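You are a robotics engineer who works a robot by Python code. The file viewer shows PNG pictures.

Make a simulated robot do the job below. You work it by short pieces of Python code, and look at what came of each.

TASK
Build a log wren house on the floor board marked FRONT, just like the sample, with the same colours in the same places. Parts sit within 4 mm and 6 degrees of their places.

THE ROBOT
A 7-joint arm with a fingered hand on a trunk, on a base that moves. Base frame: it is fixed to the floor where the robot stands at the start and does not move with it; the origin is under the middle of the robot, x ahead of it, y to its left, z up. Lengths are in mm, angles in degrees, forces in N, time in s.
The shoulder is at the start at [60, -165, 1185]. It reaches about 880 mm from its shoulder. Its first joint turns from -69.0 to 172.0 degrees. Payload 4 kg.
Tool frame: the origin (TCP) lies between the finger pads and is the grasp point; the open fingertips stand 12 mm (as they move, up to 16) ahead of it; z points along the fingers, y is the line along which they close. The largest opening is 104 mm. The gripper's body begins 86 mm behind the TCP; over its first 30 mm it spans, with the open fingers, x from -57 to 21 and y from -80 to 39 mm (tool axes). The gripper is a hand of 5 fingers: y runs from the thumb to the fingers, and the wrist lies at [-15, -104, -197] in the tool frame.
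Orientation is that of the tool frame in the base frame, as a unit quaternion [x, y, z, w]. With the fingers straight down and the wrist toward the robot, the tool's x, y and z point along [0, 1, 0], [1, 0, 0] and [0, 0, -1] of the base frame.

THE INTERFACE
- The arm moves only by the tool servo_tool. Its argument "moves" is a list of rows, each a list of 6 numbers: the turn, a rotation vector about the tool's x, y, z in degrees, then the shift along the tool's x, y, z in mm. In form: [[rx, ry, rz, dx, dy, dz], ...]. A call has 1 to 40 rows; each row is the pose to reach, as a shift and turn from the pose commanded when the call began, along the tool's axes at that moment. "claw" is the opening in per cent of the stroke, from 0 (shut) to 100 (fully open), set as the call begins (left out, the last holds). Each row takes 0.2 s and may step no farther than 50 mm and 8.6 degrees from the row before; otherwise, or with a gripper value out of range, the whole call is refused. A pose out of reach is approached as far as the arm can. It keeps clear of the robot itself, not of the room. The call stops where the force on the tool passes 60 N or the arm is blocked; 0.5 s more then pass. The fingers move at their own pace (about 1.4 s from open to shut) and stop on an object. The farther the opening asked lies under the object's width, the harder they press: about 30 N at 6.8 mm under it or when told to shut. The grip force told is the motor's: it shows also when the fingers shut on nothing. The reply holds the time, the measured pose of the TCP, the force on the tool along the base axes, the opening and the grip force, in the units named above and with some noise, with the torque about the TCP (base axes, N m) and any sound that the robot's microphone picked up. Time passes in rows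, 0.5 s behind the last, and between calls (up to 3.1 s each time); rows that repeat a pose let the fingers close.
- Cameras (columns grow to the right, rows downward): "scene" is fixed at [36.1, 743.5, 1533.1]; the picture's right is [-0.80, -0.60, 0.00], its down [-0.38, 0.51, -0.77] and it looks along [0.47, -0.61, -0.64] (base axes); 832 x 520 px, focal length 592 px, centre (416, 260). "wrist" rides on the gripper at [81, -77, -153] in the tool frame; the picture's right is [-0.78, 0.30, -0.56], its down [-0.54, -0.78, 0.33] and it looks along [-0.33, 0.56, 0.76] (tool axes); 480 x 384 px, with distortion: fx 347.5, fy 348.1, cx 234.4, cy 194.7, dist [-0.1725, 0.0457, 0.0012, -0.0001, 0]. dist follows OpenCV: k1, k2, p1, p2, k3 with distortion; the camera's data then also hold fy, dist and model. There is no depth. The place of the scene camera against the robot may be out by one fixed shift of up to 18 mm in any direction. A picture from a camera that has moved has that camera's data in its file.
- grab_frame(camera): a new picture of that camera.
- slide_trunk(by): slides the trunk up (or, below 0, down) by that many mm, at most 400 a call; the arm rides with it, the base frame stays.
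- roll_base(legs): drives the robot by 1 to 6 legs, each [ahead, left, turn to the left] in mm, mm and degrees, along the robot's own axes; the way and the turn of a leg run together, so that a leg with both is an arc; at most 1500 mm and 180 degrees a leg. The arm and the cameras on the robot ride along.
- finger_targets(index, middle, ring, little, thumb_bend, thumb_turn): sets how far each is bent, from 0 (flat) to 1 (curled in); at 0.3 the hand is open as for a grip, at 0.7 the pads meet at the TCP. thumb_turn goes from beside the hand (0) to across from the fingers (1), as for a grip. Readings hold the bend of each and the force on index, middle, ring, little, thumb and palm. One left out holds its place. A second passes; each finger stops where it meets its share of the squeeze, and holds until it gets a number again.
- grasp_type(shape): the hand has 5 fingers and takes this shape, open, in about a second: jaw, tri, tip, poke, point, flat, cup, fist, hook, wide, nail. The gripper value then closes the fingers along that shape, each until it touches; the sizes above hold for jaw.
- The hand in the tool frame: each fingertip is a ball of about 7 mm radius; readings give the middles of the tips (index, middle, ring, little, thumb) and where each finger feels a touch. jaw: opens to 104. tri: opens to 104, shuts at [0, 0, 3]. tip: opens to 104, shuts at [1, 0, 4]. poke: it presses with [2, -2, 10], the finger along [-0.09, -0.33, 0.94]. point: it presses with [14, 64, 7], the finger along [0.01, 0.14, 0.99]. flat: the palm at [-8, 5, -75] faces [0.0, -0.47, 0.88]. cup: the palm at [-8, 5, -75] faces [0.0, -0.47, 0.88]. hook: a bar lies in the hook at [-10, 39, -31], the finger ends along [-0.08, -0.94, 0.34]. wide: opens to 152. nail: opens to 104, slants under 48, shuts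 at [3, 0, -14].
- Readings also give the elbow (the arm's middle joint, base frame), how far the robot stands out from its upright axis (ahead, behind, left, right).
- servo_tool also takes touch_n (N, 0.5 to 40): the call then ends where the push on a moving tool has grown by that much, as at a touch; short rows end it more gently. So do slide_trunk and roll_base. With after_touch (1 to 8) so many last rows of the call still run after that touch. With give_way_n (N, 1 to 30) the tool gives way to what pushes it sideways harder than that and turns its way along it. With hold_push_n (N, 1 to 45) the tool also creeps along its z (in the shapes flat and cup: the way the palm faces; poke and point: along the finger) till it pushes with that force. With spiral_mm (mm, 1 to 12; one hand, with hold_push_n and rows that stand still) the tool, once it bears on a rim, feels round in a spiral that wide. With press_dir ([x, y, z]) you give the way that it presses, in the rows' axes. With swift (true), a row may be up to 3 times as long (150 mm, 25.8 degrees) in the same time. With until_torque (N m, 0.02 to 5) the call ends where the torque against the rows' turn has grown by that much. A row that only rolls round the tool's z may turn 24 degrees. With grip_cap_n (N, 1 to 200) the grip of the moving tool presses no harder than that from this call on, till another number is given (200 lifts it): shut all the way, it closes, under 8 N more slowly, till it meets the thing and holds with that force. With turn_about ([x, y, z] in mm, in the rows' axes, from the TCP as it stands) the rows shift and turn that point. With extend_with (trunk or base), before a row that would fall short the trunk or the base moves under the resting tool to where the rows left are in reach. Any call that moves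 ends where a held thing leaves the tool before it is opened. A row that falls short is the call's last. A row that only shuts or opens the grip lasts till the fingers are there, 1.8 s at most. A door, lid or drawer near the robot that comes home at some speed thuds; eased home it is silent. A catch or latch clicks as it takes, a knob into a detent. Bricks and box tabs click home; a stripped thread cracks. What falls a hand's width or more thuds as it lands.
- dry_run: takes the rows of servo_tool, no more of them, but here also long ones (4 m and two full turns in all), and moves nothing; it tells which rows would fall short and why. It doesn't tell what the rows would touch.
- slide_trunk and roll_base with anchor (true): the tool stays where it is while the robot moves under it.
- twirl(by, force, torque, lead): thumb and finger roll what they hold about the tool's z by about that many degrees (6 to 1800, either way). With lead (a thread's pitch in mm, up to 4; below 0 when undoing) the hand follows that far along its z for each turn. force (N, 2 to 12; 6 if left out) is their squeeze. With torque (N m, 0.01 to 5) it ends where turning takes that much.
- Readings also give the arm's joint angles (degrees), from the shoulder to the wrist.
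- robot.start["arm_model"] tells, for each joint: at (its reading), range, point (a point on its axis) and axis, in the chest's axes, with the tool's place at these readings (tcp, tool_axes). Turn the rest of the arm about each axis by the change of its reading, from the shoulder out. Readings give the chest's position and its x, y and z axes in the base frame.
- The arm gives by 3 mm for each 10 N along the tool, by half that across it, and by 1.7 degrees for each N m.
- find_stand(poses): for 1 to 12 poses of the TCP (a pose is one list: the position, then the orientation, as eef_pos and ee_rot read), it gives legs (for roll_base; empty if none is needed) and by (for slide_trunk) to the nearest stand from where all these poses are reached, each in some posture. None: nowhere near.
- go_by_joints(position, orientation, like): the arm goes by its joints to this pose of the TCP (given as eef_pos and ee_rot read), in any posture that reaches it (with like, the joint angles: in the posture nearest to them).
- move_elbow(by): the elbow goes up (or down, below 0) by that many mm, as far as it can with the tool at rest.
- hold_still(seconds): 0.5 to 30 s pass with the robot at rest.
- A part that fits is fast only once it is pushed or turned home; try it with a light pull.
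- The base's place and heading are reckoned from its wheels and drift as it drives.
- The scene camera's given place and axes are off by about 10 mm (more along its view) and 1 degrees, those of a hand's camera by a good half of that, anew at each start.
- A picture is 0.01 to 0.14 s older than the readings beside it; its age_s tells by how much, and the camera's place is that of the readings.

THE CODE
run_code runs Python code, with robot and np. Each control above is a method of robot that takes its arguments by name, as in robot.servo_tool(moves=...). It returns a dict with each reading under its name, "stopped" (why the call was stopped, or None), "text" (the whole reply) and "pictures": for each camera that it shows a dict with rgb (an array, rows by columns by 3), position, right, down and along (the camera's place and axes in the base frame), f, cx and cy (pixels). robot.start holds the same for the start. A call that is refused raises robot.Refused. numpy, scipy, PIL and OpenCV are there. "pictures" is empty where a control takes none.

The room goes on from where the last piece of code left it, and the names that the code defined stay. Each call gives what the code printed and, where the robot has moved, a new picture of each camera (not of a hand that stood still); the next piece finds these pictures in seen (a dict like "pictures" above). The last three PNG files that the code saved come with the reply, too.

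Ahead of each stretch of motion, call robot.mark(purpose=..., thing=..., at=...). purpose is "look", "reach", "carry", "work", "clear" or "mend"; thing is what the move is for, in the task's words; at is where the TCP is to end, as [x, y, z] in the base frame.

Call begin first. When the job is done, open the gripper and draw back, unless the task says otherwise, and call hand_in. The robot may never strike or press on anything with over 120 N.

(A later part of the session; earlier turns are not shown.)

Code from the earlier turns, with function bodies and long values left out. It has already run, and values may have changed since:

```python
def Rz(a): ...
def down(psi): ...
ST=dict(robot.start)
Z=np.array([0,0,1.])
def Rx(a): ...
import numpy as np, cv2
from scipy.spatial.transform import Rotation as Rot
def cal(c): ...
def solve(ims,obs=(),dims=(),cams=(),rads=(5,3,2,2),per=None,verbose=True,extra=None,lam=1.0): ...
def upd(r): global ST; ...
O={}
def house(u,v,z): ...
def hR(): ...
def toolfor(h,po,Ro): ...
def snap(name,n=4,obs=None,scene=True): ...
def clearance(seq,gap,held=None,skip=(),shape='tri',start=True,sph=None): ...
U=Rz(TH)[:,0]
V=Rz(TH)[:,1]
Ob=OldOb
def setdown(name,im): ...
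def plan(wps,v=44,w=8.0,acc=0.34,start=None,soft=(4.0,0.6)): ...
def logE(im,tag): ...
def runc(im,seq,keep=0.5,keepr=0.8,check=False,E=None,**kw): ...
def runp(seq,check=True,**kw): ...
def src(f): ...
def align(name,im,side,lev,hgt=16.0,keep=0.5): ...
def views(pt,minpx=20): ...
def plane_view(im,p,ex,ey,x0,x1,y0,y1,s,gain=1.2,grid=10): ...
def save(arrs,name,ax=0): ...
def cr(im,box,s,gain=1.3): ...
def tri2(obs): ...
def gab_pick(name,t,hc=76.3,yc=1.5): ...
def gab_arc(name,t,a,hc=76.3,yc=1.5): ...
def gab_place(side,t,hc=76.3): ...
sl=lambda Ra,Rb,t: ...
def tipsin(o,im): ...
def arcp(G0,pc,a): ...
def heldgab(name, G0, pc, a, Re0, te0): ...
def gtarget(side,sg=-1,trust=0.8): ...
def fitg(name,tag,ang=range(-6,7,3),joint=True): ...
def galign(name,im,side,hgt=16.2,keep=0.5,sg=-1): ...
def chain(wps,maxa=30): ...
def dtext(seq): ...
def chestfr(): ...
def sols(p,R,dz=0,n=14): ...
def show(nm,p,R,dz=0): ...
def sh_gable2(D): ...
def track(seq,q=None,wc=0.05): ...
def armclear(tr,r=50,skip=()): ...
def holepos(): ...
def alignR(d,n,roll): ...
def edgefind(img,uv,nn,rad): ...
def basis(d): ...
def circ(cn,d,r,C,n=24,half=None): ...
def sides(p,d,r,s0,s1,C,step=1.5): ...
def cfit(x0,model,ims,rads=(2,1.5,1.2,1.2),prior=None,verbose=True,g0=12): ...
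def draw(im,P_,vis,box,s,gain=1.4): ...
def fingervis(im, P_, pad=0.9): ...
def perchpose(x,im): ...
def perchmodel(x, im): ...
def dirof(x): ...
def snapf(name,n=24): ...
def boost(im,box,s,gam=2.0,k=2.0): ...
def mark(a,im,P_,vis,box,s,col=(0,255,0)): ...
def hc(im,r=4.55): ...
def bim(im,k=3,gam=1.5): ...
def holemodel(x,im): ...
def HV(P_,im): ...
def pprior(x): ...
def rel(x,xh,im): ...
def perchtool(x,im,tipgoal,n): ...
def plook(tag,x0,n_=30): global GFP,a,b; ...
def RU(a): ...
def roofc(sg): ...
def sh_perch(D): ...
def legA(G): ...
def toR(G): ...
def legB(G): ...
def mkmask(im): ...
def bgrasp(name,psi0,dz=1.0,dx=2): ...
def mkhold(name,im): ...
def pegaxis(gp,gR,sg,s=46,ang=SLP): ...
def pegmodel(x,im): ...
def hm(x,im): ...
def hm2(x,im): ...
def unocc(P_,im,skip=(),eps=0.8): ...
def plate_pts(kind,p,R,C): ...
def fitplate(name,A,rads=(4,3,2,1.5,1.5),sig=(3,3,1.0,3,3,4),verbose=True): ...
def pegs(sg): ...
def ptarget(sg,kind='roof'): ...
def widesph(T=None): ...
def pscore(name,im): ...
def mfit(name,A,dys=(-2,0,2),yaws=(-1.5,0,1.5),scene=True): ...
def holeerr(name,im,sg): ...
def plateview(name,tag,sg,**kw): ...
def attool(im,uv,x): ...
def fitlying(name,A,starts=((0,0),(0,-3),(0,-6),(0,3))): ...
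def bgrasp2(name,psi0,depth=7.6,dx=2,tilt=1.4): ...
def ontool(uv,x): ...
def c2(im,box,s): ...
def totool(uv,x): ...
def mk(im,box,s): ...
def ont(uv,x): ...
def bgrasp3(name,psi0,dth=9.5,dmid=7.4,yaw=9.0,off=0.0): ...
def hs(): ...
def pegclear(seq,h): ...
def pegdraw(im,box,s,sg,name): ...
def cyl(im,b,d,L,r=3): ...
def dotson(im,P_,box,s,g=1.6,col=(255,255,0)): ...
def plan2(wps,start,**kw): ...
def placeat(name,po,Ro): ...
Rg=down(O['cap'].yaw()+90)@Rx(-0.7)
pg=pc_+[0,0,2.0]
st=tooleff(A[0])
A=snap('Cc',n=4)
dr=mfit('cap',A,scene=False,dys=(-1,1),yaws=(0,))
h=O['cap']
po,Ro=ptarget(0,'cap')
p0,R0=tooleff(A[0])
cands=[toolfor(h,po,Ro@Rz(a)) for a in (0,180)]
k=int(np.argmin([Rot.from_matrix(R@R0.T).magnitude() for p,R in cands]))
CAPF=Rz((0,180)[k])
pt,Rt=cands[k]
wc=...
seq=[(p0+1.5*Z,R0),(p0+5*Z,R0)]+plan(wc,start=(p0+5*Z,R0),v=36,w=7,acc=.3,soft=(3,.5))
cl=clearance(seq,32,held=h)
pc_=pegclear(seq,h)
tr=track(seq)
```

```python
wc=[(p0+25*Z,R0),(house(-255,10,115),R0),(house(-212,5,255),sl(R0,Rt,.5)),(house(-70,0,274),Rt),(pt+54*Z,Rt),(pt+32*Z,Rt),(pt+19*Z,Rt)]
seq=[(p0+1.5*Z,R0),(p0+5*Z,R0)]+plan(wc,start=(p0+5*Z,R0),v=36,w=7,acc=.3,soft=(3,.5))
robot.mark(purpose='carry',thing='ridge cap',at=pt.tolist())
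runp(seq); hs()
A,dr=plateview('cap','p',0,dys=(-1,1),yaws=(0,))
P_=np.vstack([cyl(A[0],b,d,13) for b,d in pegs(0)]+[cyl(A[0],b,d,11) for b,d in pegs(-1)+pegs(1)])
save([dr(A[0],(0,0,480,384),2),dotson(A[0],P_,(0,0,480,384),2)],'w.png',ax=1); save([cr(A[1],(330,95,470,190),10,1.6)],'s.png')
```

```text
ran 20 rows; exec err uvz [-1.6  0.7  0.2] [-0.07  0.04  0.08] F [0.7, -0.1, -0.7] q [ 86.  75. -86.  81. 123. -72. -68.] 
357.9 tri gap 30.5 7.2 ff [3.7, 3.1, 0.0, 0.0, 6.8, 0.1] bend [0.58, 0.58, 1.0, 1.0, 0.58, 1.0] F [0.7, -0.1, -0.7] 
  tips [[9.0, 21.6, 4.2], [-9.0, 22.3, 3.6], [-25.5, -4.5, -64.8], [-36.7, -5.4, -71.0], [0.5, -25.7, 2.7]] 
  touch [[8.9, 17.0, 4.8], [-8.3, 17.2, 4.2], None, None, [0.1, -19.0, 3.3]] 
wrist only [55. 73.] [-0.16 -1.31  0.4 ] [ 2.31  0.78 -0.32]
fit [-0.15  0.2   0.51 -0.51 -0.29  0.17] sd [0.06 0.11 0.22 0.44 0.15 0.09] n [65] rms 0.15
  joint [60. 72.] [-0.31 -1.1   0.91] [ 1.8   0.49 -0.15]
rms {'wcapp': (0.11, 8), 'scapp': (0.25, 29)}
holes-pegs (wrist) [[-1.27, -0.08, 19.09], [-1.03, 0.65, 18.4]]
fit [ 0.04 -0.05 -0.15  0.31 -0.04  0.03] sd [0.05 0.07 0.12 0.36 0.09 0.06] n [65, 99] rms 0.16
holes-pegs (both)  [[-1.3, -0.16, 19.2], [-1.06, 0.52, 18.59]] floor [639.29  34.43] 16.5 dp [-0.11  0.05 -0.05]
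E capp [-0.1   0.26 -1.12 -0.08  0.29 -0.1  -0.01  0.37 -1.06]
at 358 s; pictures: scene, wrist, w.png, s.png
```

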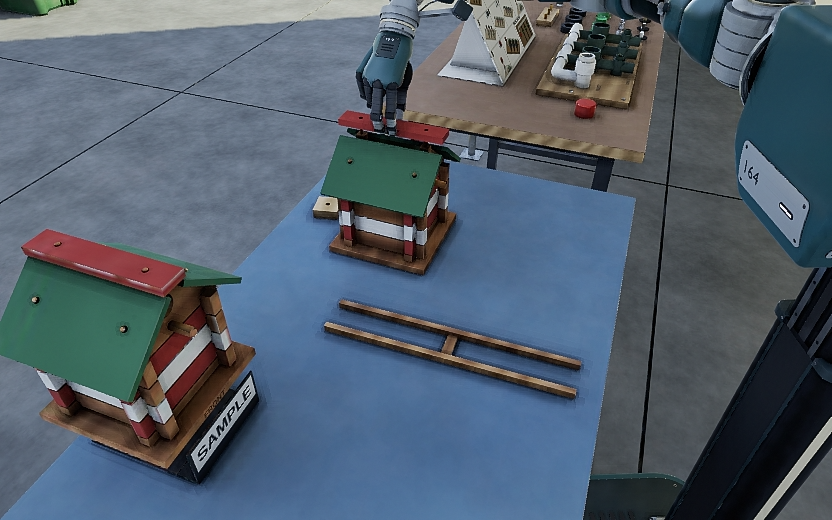

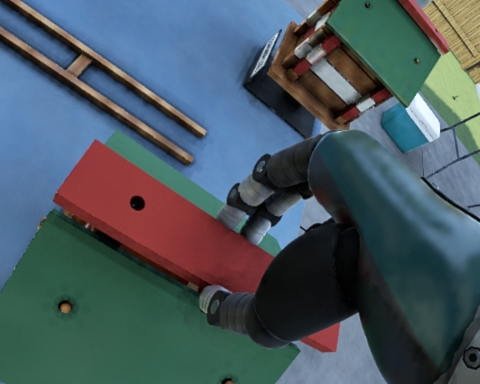

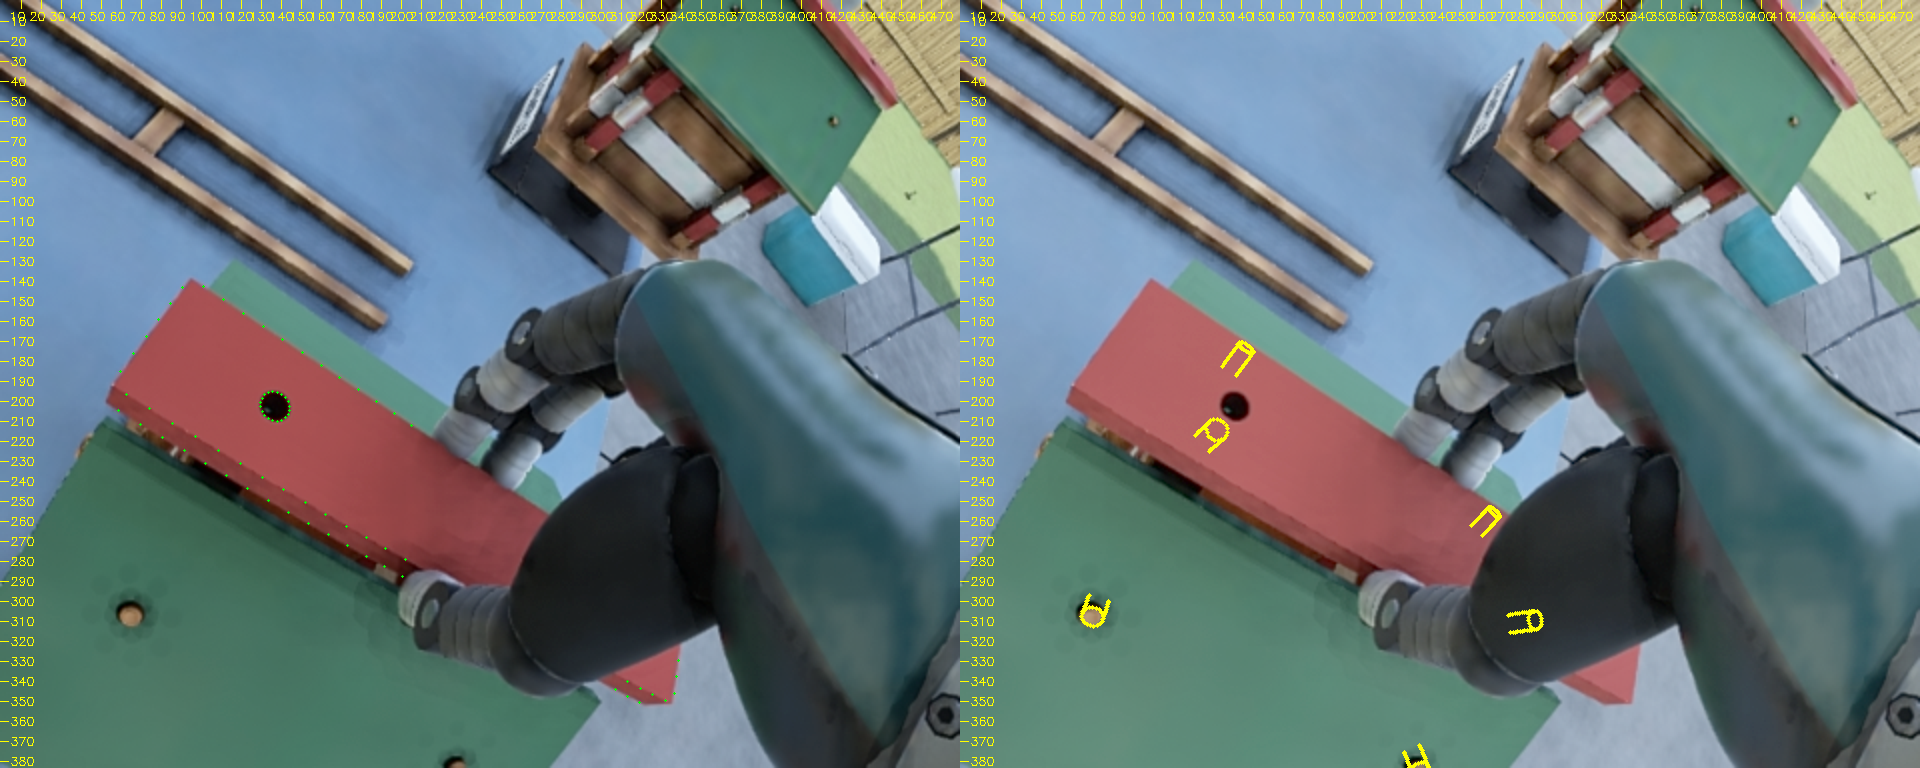

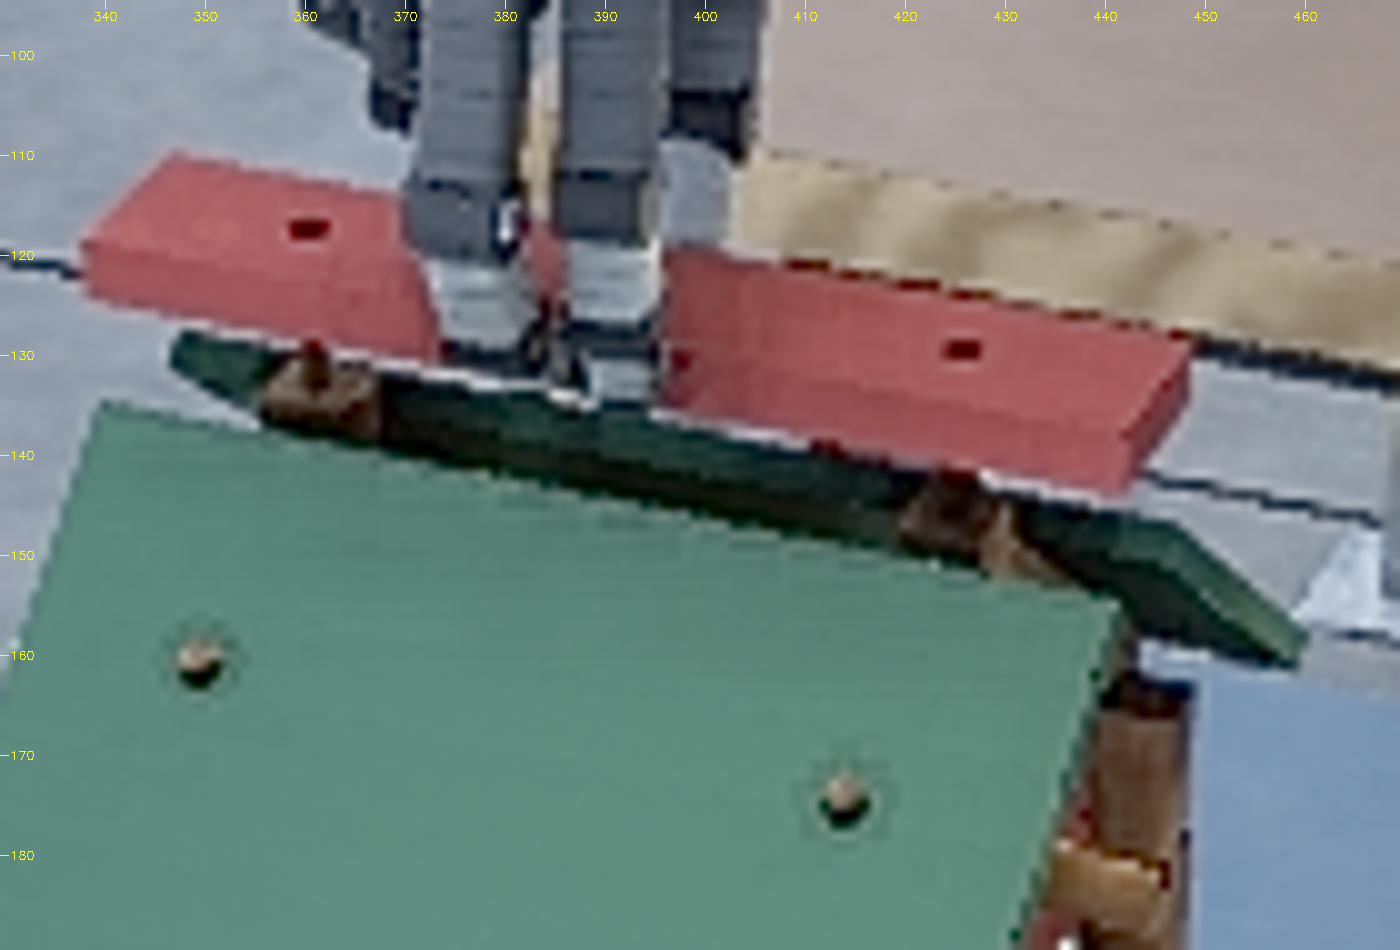

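```python
im=A[0]; b,d=pegs(-1)[0]; b2,d2=pegs(-1)[1]
th=np.linspace(0,2*np.pi,24)
def tipc(b,d,L,r): 
    e1=hR()[:,0]; e2=np.cross(d,e1); return np.array([b+L*d+r*(np.cos(a)*e1+np.sin(a)*e2) for a in th])
gp,gR=O['G2'].pose(); P2,_,w2=plate_pts('roof',gp,gR,cal(im)['position'])
x1=dotson(im,np.vstack([tipc(b,d,11,2.2),tipc(b,d,10.2,3)]),(50,292,82,322),20); x0=cr(im,(50,292,82,322),20,1.6)
x2=dotson(im,np.vstack([tipc(b2,d2,11,2.2),tipc(b2,d2,10.2,3)]),(212,354,244,384),20)
save([x0,x1,x2],'w.png',ax=1)
g1p,g1R=O['G1'].pose(); P1,_,w1=plate_pts('roof',g1p,g1R,cal(im)['position'])
save([dotson(im,np.vstack([P2[w2>0],P1[w1>0]]),(0,110,330,384),4.5)],'s.png')
```

```text
at 358 s; pictures: w.png, s.png
```

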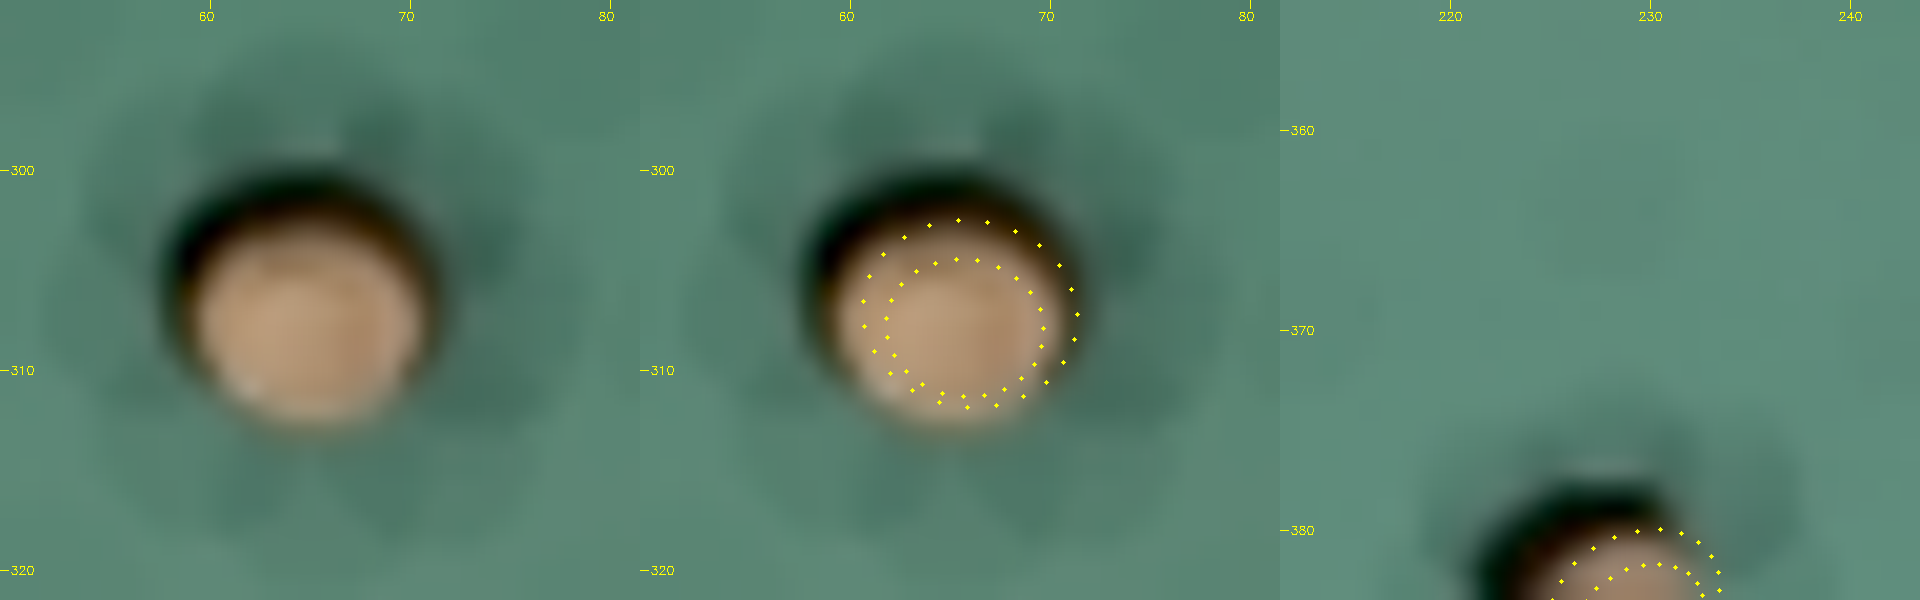

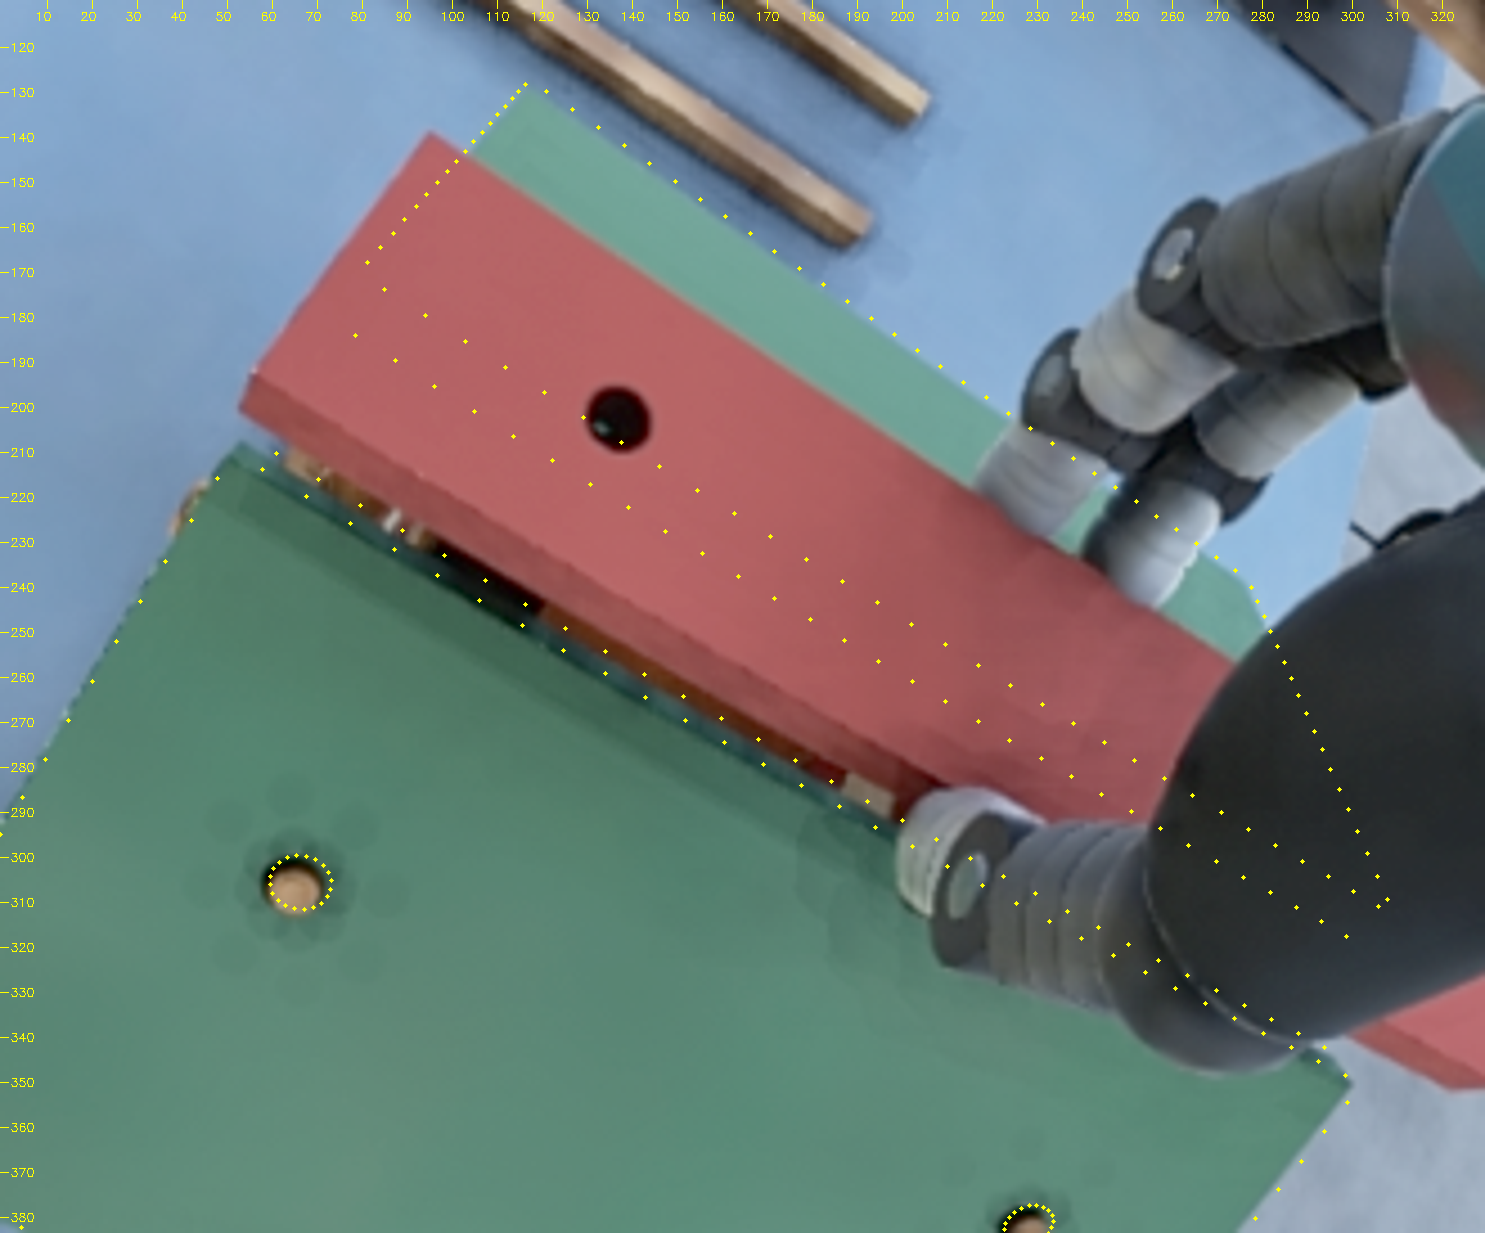

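```python
h=O['cap']; po,Ro=ptarget(0,'cap'); po=po-0.25*U-0.55*V; pt,Rt=toolfor(h,po,Ro@CAPF)
runc(A[0],[(pt+17*Z,Rt),(pt+14.6*Z,Rt)],keep=.7)
def capview(tag):
    h0=O['cap']; h=Ob('cap'+tag,'cap',h0.p.copy(),h0.R.copy(),held=True); O['cap']=h; A=snap('cap'+tag,n=8); fitplate('cap',A[:1],rads=(2,1.5,1.2,1.2)); h.fit=False
    print(h.p.round(2),Rot.from_matrix(h.R@np.diag(np.sign(np.diag(h.R)))).as_rotvec(degrees=True).round(2))
    solve(A,[],rads=(3,2,1.5),per=(0.8,0.002),verbose=False); im=A[0]; c=cal(im)
    # shift of the house that best fits both roof boards' outlines in the wrist picture
    def model(x,im):
        out=[plate_pts('roof',O[k].pose()[0]+x[0]*U+x[1]*V,O[k].pose()[1],c['position']) for k in('G1','G2')]
        P_,T_,w=[np.concatenate([o[j] for o in out]) for j in range(3)]
        hole=np.min([np.linalg.norm(P_-(b+8*d),axis=1) for sg in(-1,1) for b,d in pegs(sg)],0)<7
        return P_,T_,w*unocc(P_,im,skip=('G1','G2'))*(~hole)
    x=cfit(np.zeros(2),model,A[:1],rads=(2.5,2,1.5),verbose=False,g0=10); print('house shift uv',x.round(2))
    print('holes-pegs',(holeerr('cap',im,0)-[x[0],x[1],0]).round(2).tolist()); logE(im,'cap'+tag)
    return A,x
A,x=capview('q'); im=A[0]; b,d=pegs(-1)[0]; b=b+x[0]*U+x[1]*V
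save([dotson(im,np.vstack([tipc(b,d,11,2.2),tipc(b,d,10.2,3)]),(46,288,86,326),20),cr(im,(117,183,157,221),20,2)],'w.png',ax=1); save([pegdraw(A[1],(330,95,470,190),10,0,'cap')],'s.png')
```

```text
ran 2 F [-0.5, 0.7, -1.0] M [0.0, 0.03, -0.01] 
fit [ 0.05 -0.07 -0.16 -0.01  0.22 -0.14] sd [0.07 0.12 0.25 0.42 0.16 0.1 ] n [66] rms 0.13
[-0.22 -1.22  0.6 ] [ 2.09  0.66 -0.27]
house shift uv [-0.06 -1.04]
holes-pegs [[0.13, 0.05, 14.9], [0.38, 0.14, 15.02]]
E capq [ 0.55  0.   -0.65 -0.28 -0.01 -0.1   0.58 -0.   -0.65]
at 359 s; pictures: scene, wrist, w.png, s.png
```

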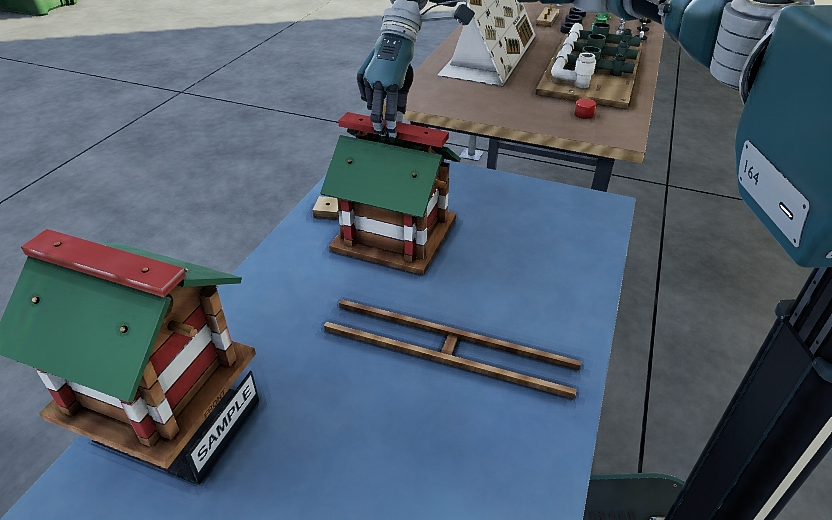

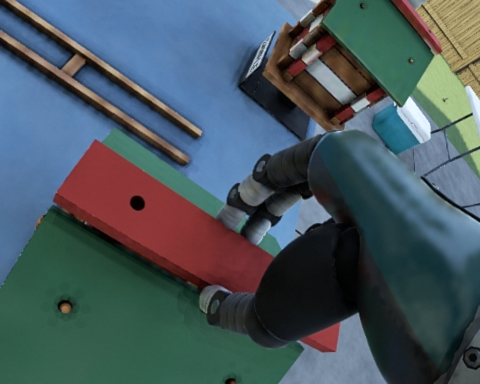

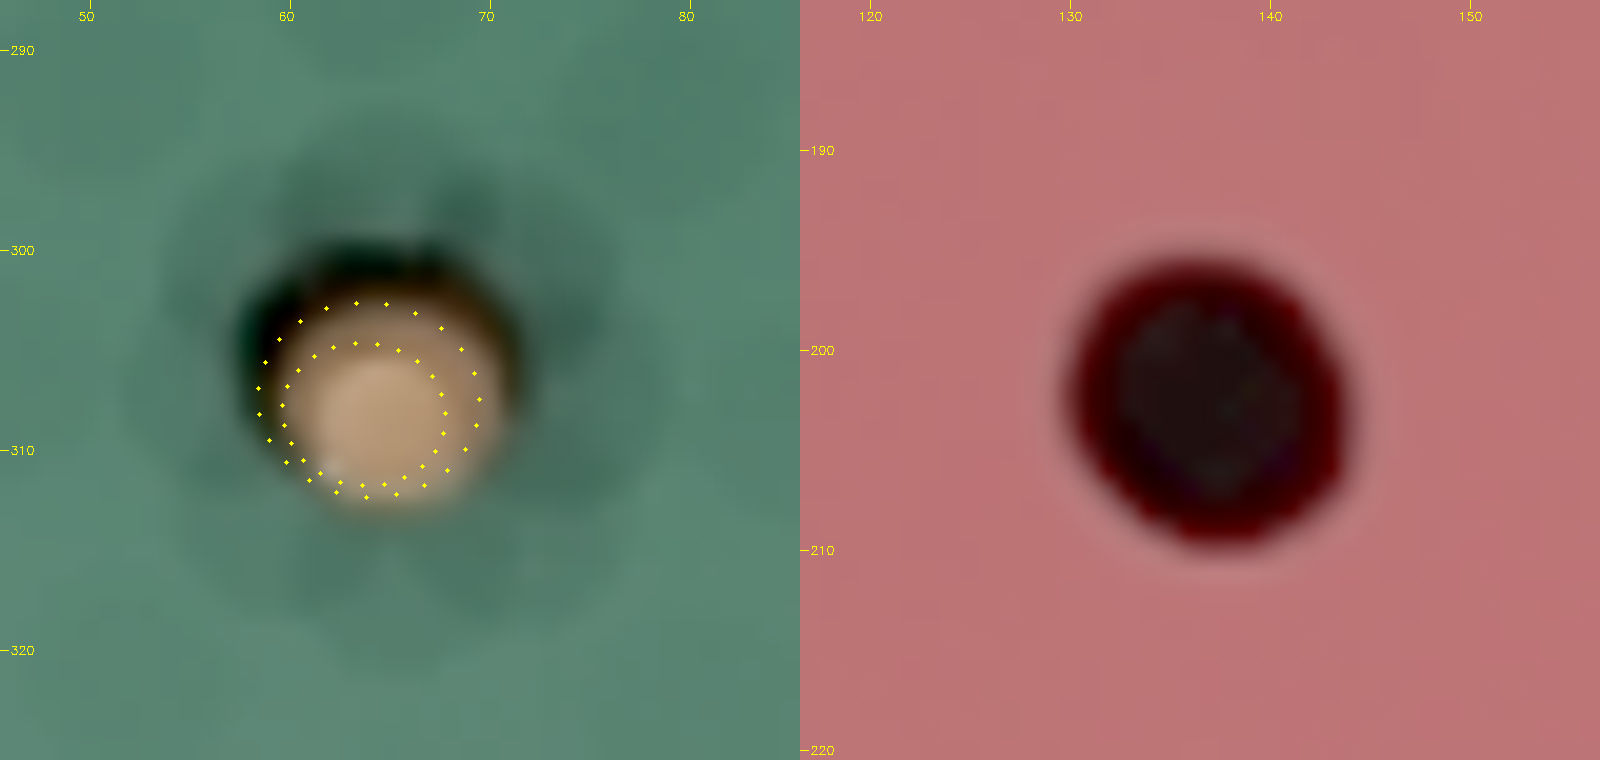

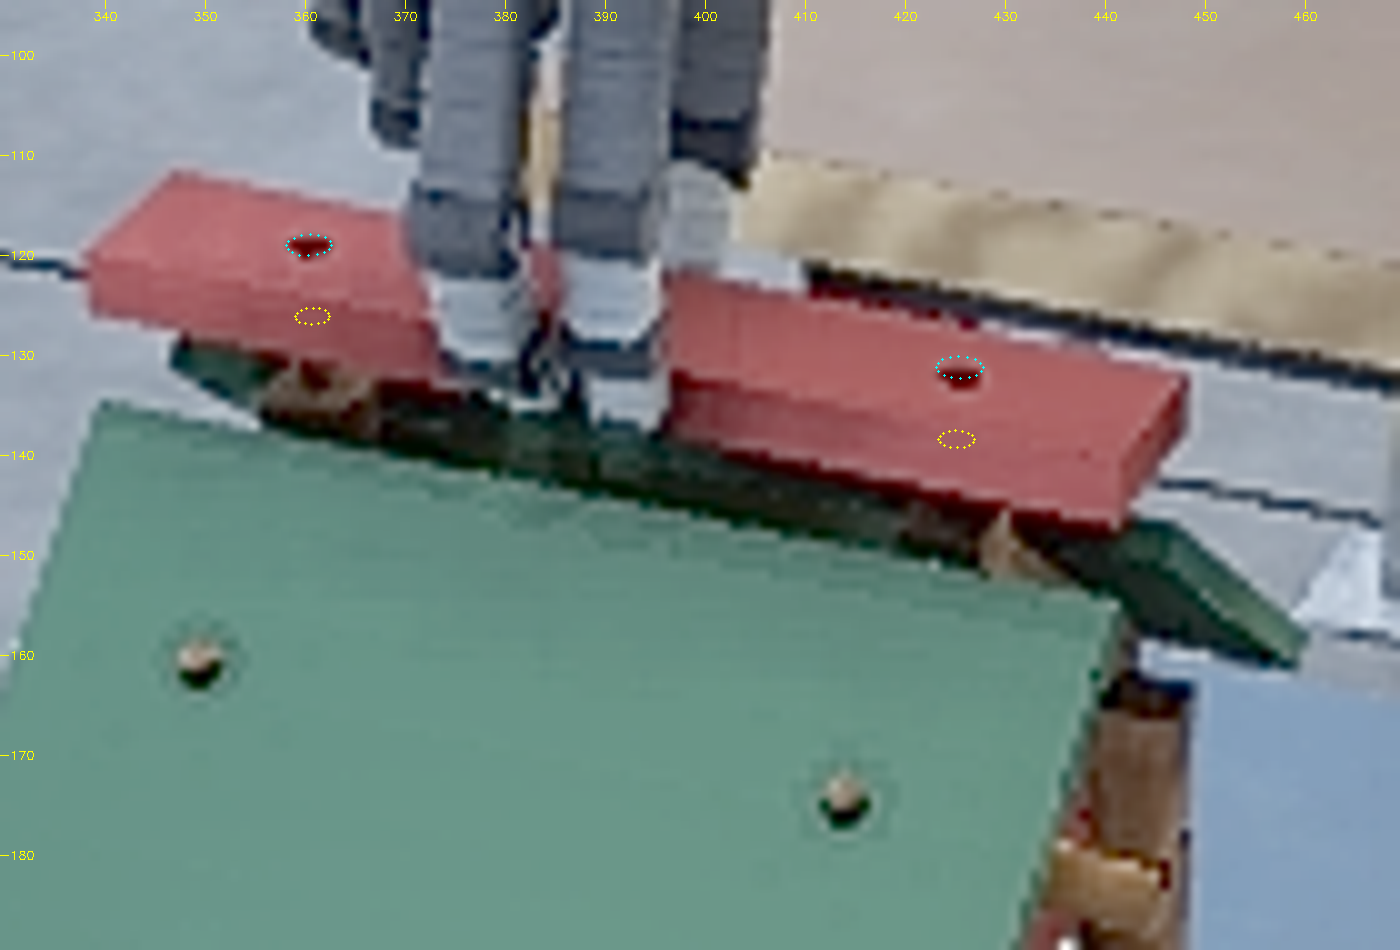

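```python
h=O['cap']; po,Ro=ptarget(0,'cap'); po=po+0.45*U-0.85*V; pt,Rt=toolfor(h,po,Ro@CAPF)
runc(A[0],[(pt+z*Z,Rt) for z in (13.8,12.4,10.6,8,5,2.5,0.8,-0.3)],keep=.7,touch_n=3); hs()
A,x=capview('d'); im=A[0]
save([cr(im,(0,110,360,384),4,1.4)],'w.png'); save([cr(A[1],(330,95,470,190),10,1.6)],'s.png')
```

```text
ran 8 F [-0.4, 0.7, 1.1] M [-0.02, -0.01, 0.03] 
360.4 tri gap 30.5 6.9 ff [3.9, 3.2, 0.1, 0.1, 7.0, 0.0] bend [0.58, 0.58, 1.0, 1.0, 0.58, 1.0] F [-0.4, 0.7, 1.1] 
  tips [[9.0, 21.6, 4.2], [-9.0, 22.3, 3.6], [-25.5, -4.5, -64.8], [-36.7, -5.4, -71.0], [0.5, -25.7, 2.7]] 
  touch [[9.4, 17.0, 3.4], [-9.2, 17.1, 3.9], None, None, [0.1, -18.6, 3.0]] 
fit [-0.18 -0.07 -0.03 -0.27  0.54  0.05] sd [0.06 0.11 0.2  0.46 0.14 0.09] n [55] rms 0.13
[-0.41 -1.29  0.57] [ 1.82  1.2  -0.23]
house shift uv [ 0.97 -0.41]
holes-pegs [[0.86, -1.72, 0.54], [1.11, -1.69, -0.35]]
E capd [ 1.92 -1.08 -0.24 -0.45 -0.16 -0.07  1.92 -1.08 -0.24]
at 360 s; pictures: scene, wrist, w.png, s.png
```

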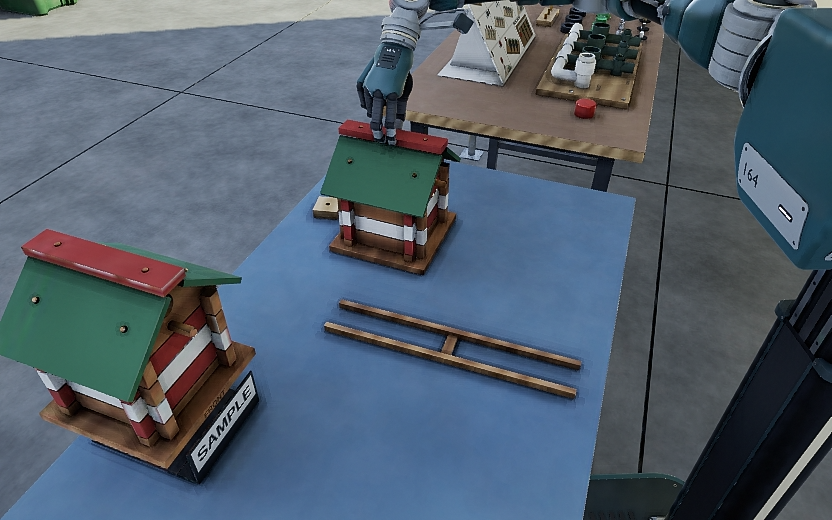

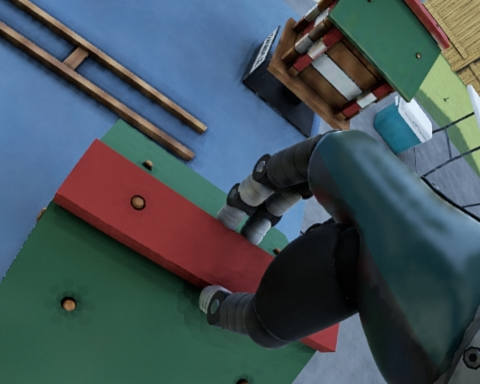

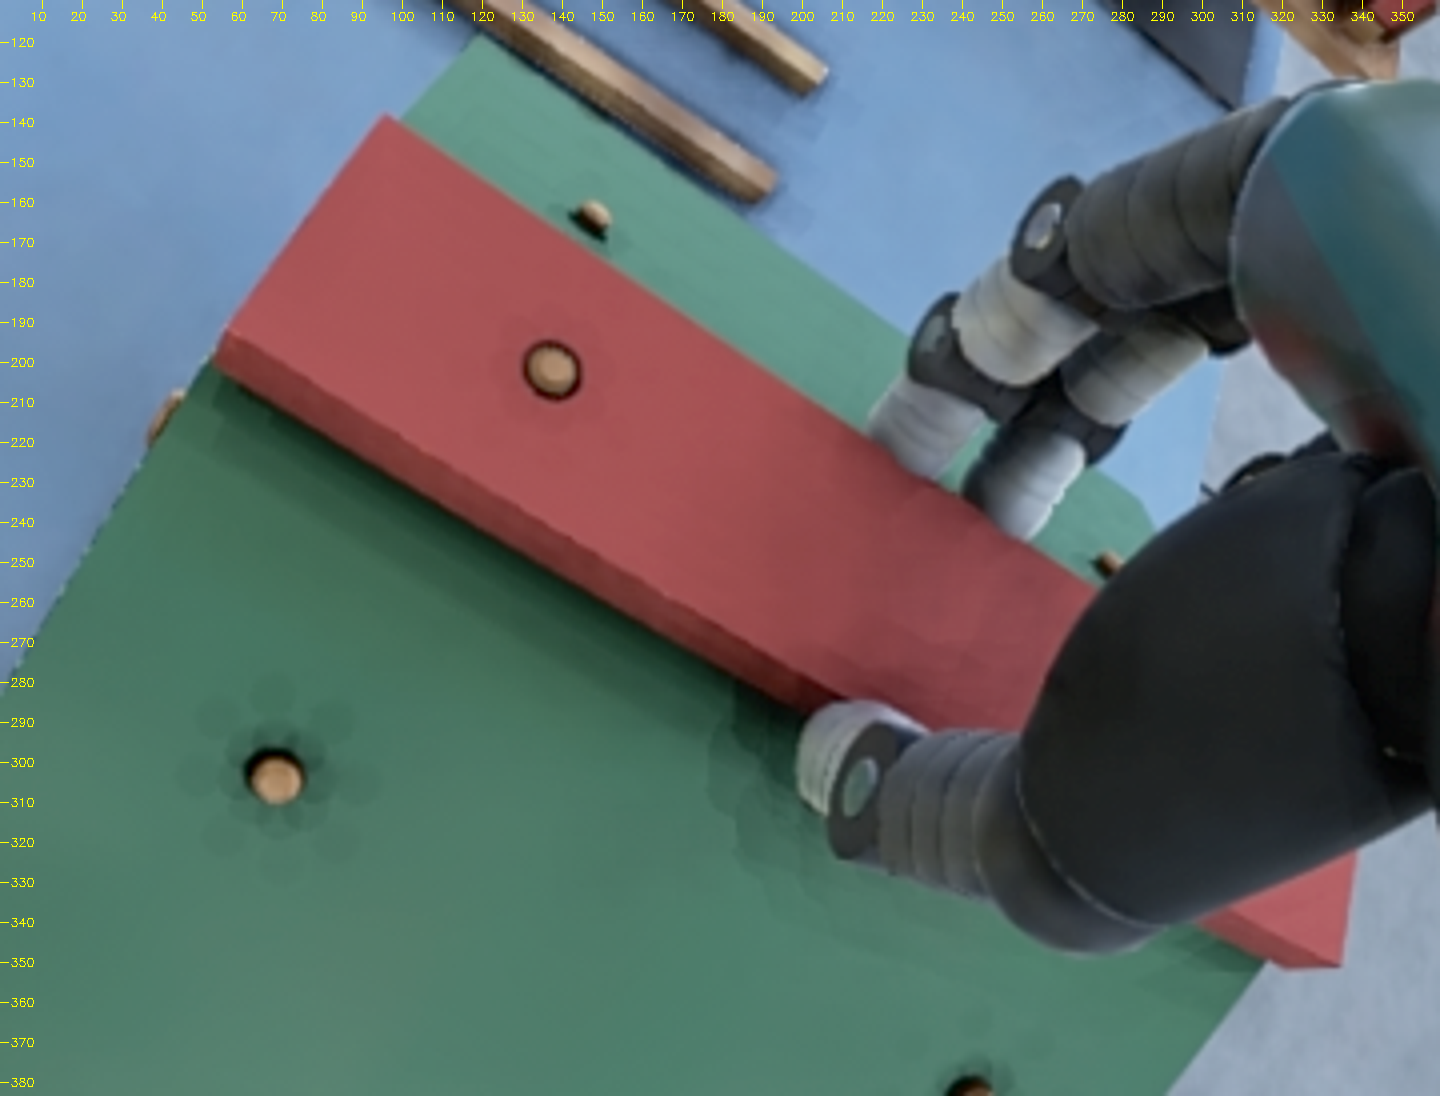

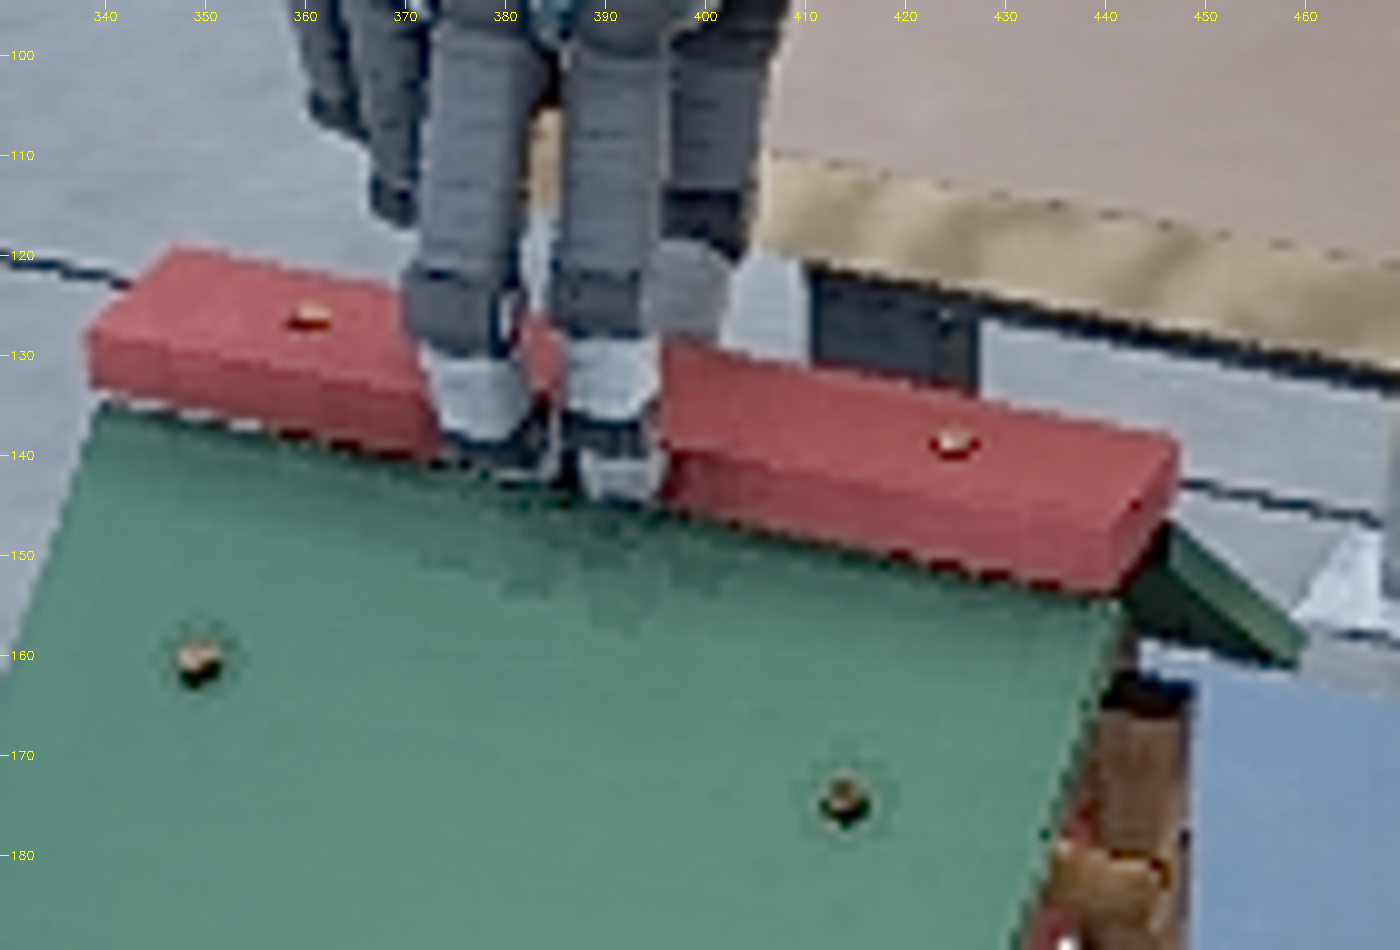

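```python
o=setdown('cap',A[0]); o.fit=False; po,Ro=ptarget(0,'cap'); placeat('cap',po,Ro@CAPF)
p0,R0=tooleff(A[0]); Re_=down(62); pe=house(-150,-175,255)
robot.mark(purpose='clear',thing='ridge cap',at=pe.tolist())
upd(robot.servo_tool(moves=[[0]*6],claw=52)); hs()
seq=plan([(p0+25*Z,R0),(p0+60*Z-10*U-10*V,R0),(house(-90,-110,275),sl(R0,Re_,.6)),(pe,Re_)],start=(p0,R0),v=40,w=7,soft=(8,.8)); print(len(seq),dtext(seq))
cl=clearance(seq,54); print(cl); print(clearance(seq[1:],104,start=False)); tr=track(seq); print(armclear(tr,48))
assert ST['finger_gap']>45 and max(ST['finger forces'])<0.5 and min(v[0] for v in cl.values())>2
runp(seq,claw=100); hs()
A=snap('end',n=12)
save([cr(A[0],(0,0,480,384),2.6,1.3)],'w.png'); save([cr(A[1],(305,105,475,285),5.6,1.3),cr(A[1],(0,220,265,500),3.6,1.3)],'s.png',ax=1)
```

```text
362.1 tri gap 53.7 0.1 ff [0.0, 0.1, 0.0, 0.0, 0.0, 0.1] bend [0.49, 0.49, 0.96, 0.96, 0.48, 1.0] F [0.7, 0.0, -1.4] 
  tips [[9.4, 33.7, 4.1], [-9.1, 34.9, 4.6], [-25.0, -7.4, -56.0], [-36.1, -8.1, -61.3], [-0.6, -35.2, 3.2]] 
  touch None 
10 every row is in reach
{'cap': (8.7, np.float64(0.2), 5), 'G2': (15.1, np.float64(0.2), 10), 'G1': (15.9, np.float64(0.2), 0), 'GB': (34.4, np.float64(1.0), 5)}
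{'cap': (45.7, np.float64(0.2), 5), 'GF': (53.4, np.float64(2.5), 0), 'G1': (59.3, np.float64(0.2), 0), 'GB': (66.9, np.float64(0.2), 5)}
(128.2, 'cap', 0)
  ran 10 rows; exec err uvz [ 0.3 -1.4 -1.4] [0.27 0.03 0.1 ] F [-0.3, -0.3, 0.5] q [ 89. 121. -86. 112. 113. -61. -36.] 
365.3 tri gap 101.3 0.0 ff [0.0, 0.0, 0.0, 0.0, 0.0, 0.0] bend [0.31, 0.3, 0.95, 0.96, 0.3, 0.97] F [-0.3, -0.3, 0.5] 
  tips [[8.6, 59.7, 3.6], [-8.3, 59.0, 2.5], [-25.0, -7.4, -56.0], [-36.1, -8.1, -61.3], [0.3, -60.1, -0.1]] 
  touch None
at 365 s; pictures: scene, wrist, w.png, s.png
```

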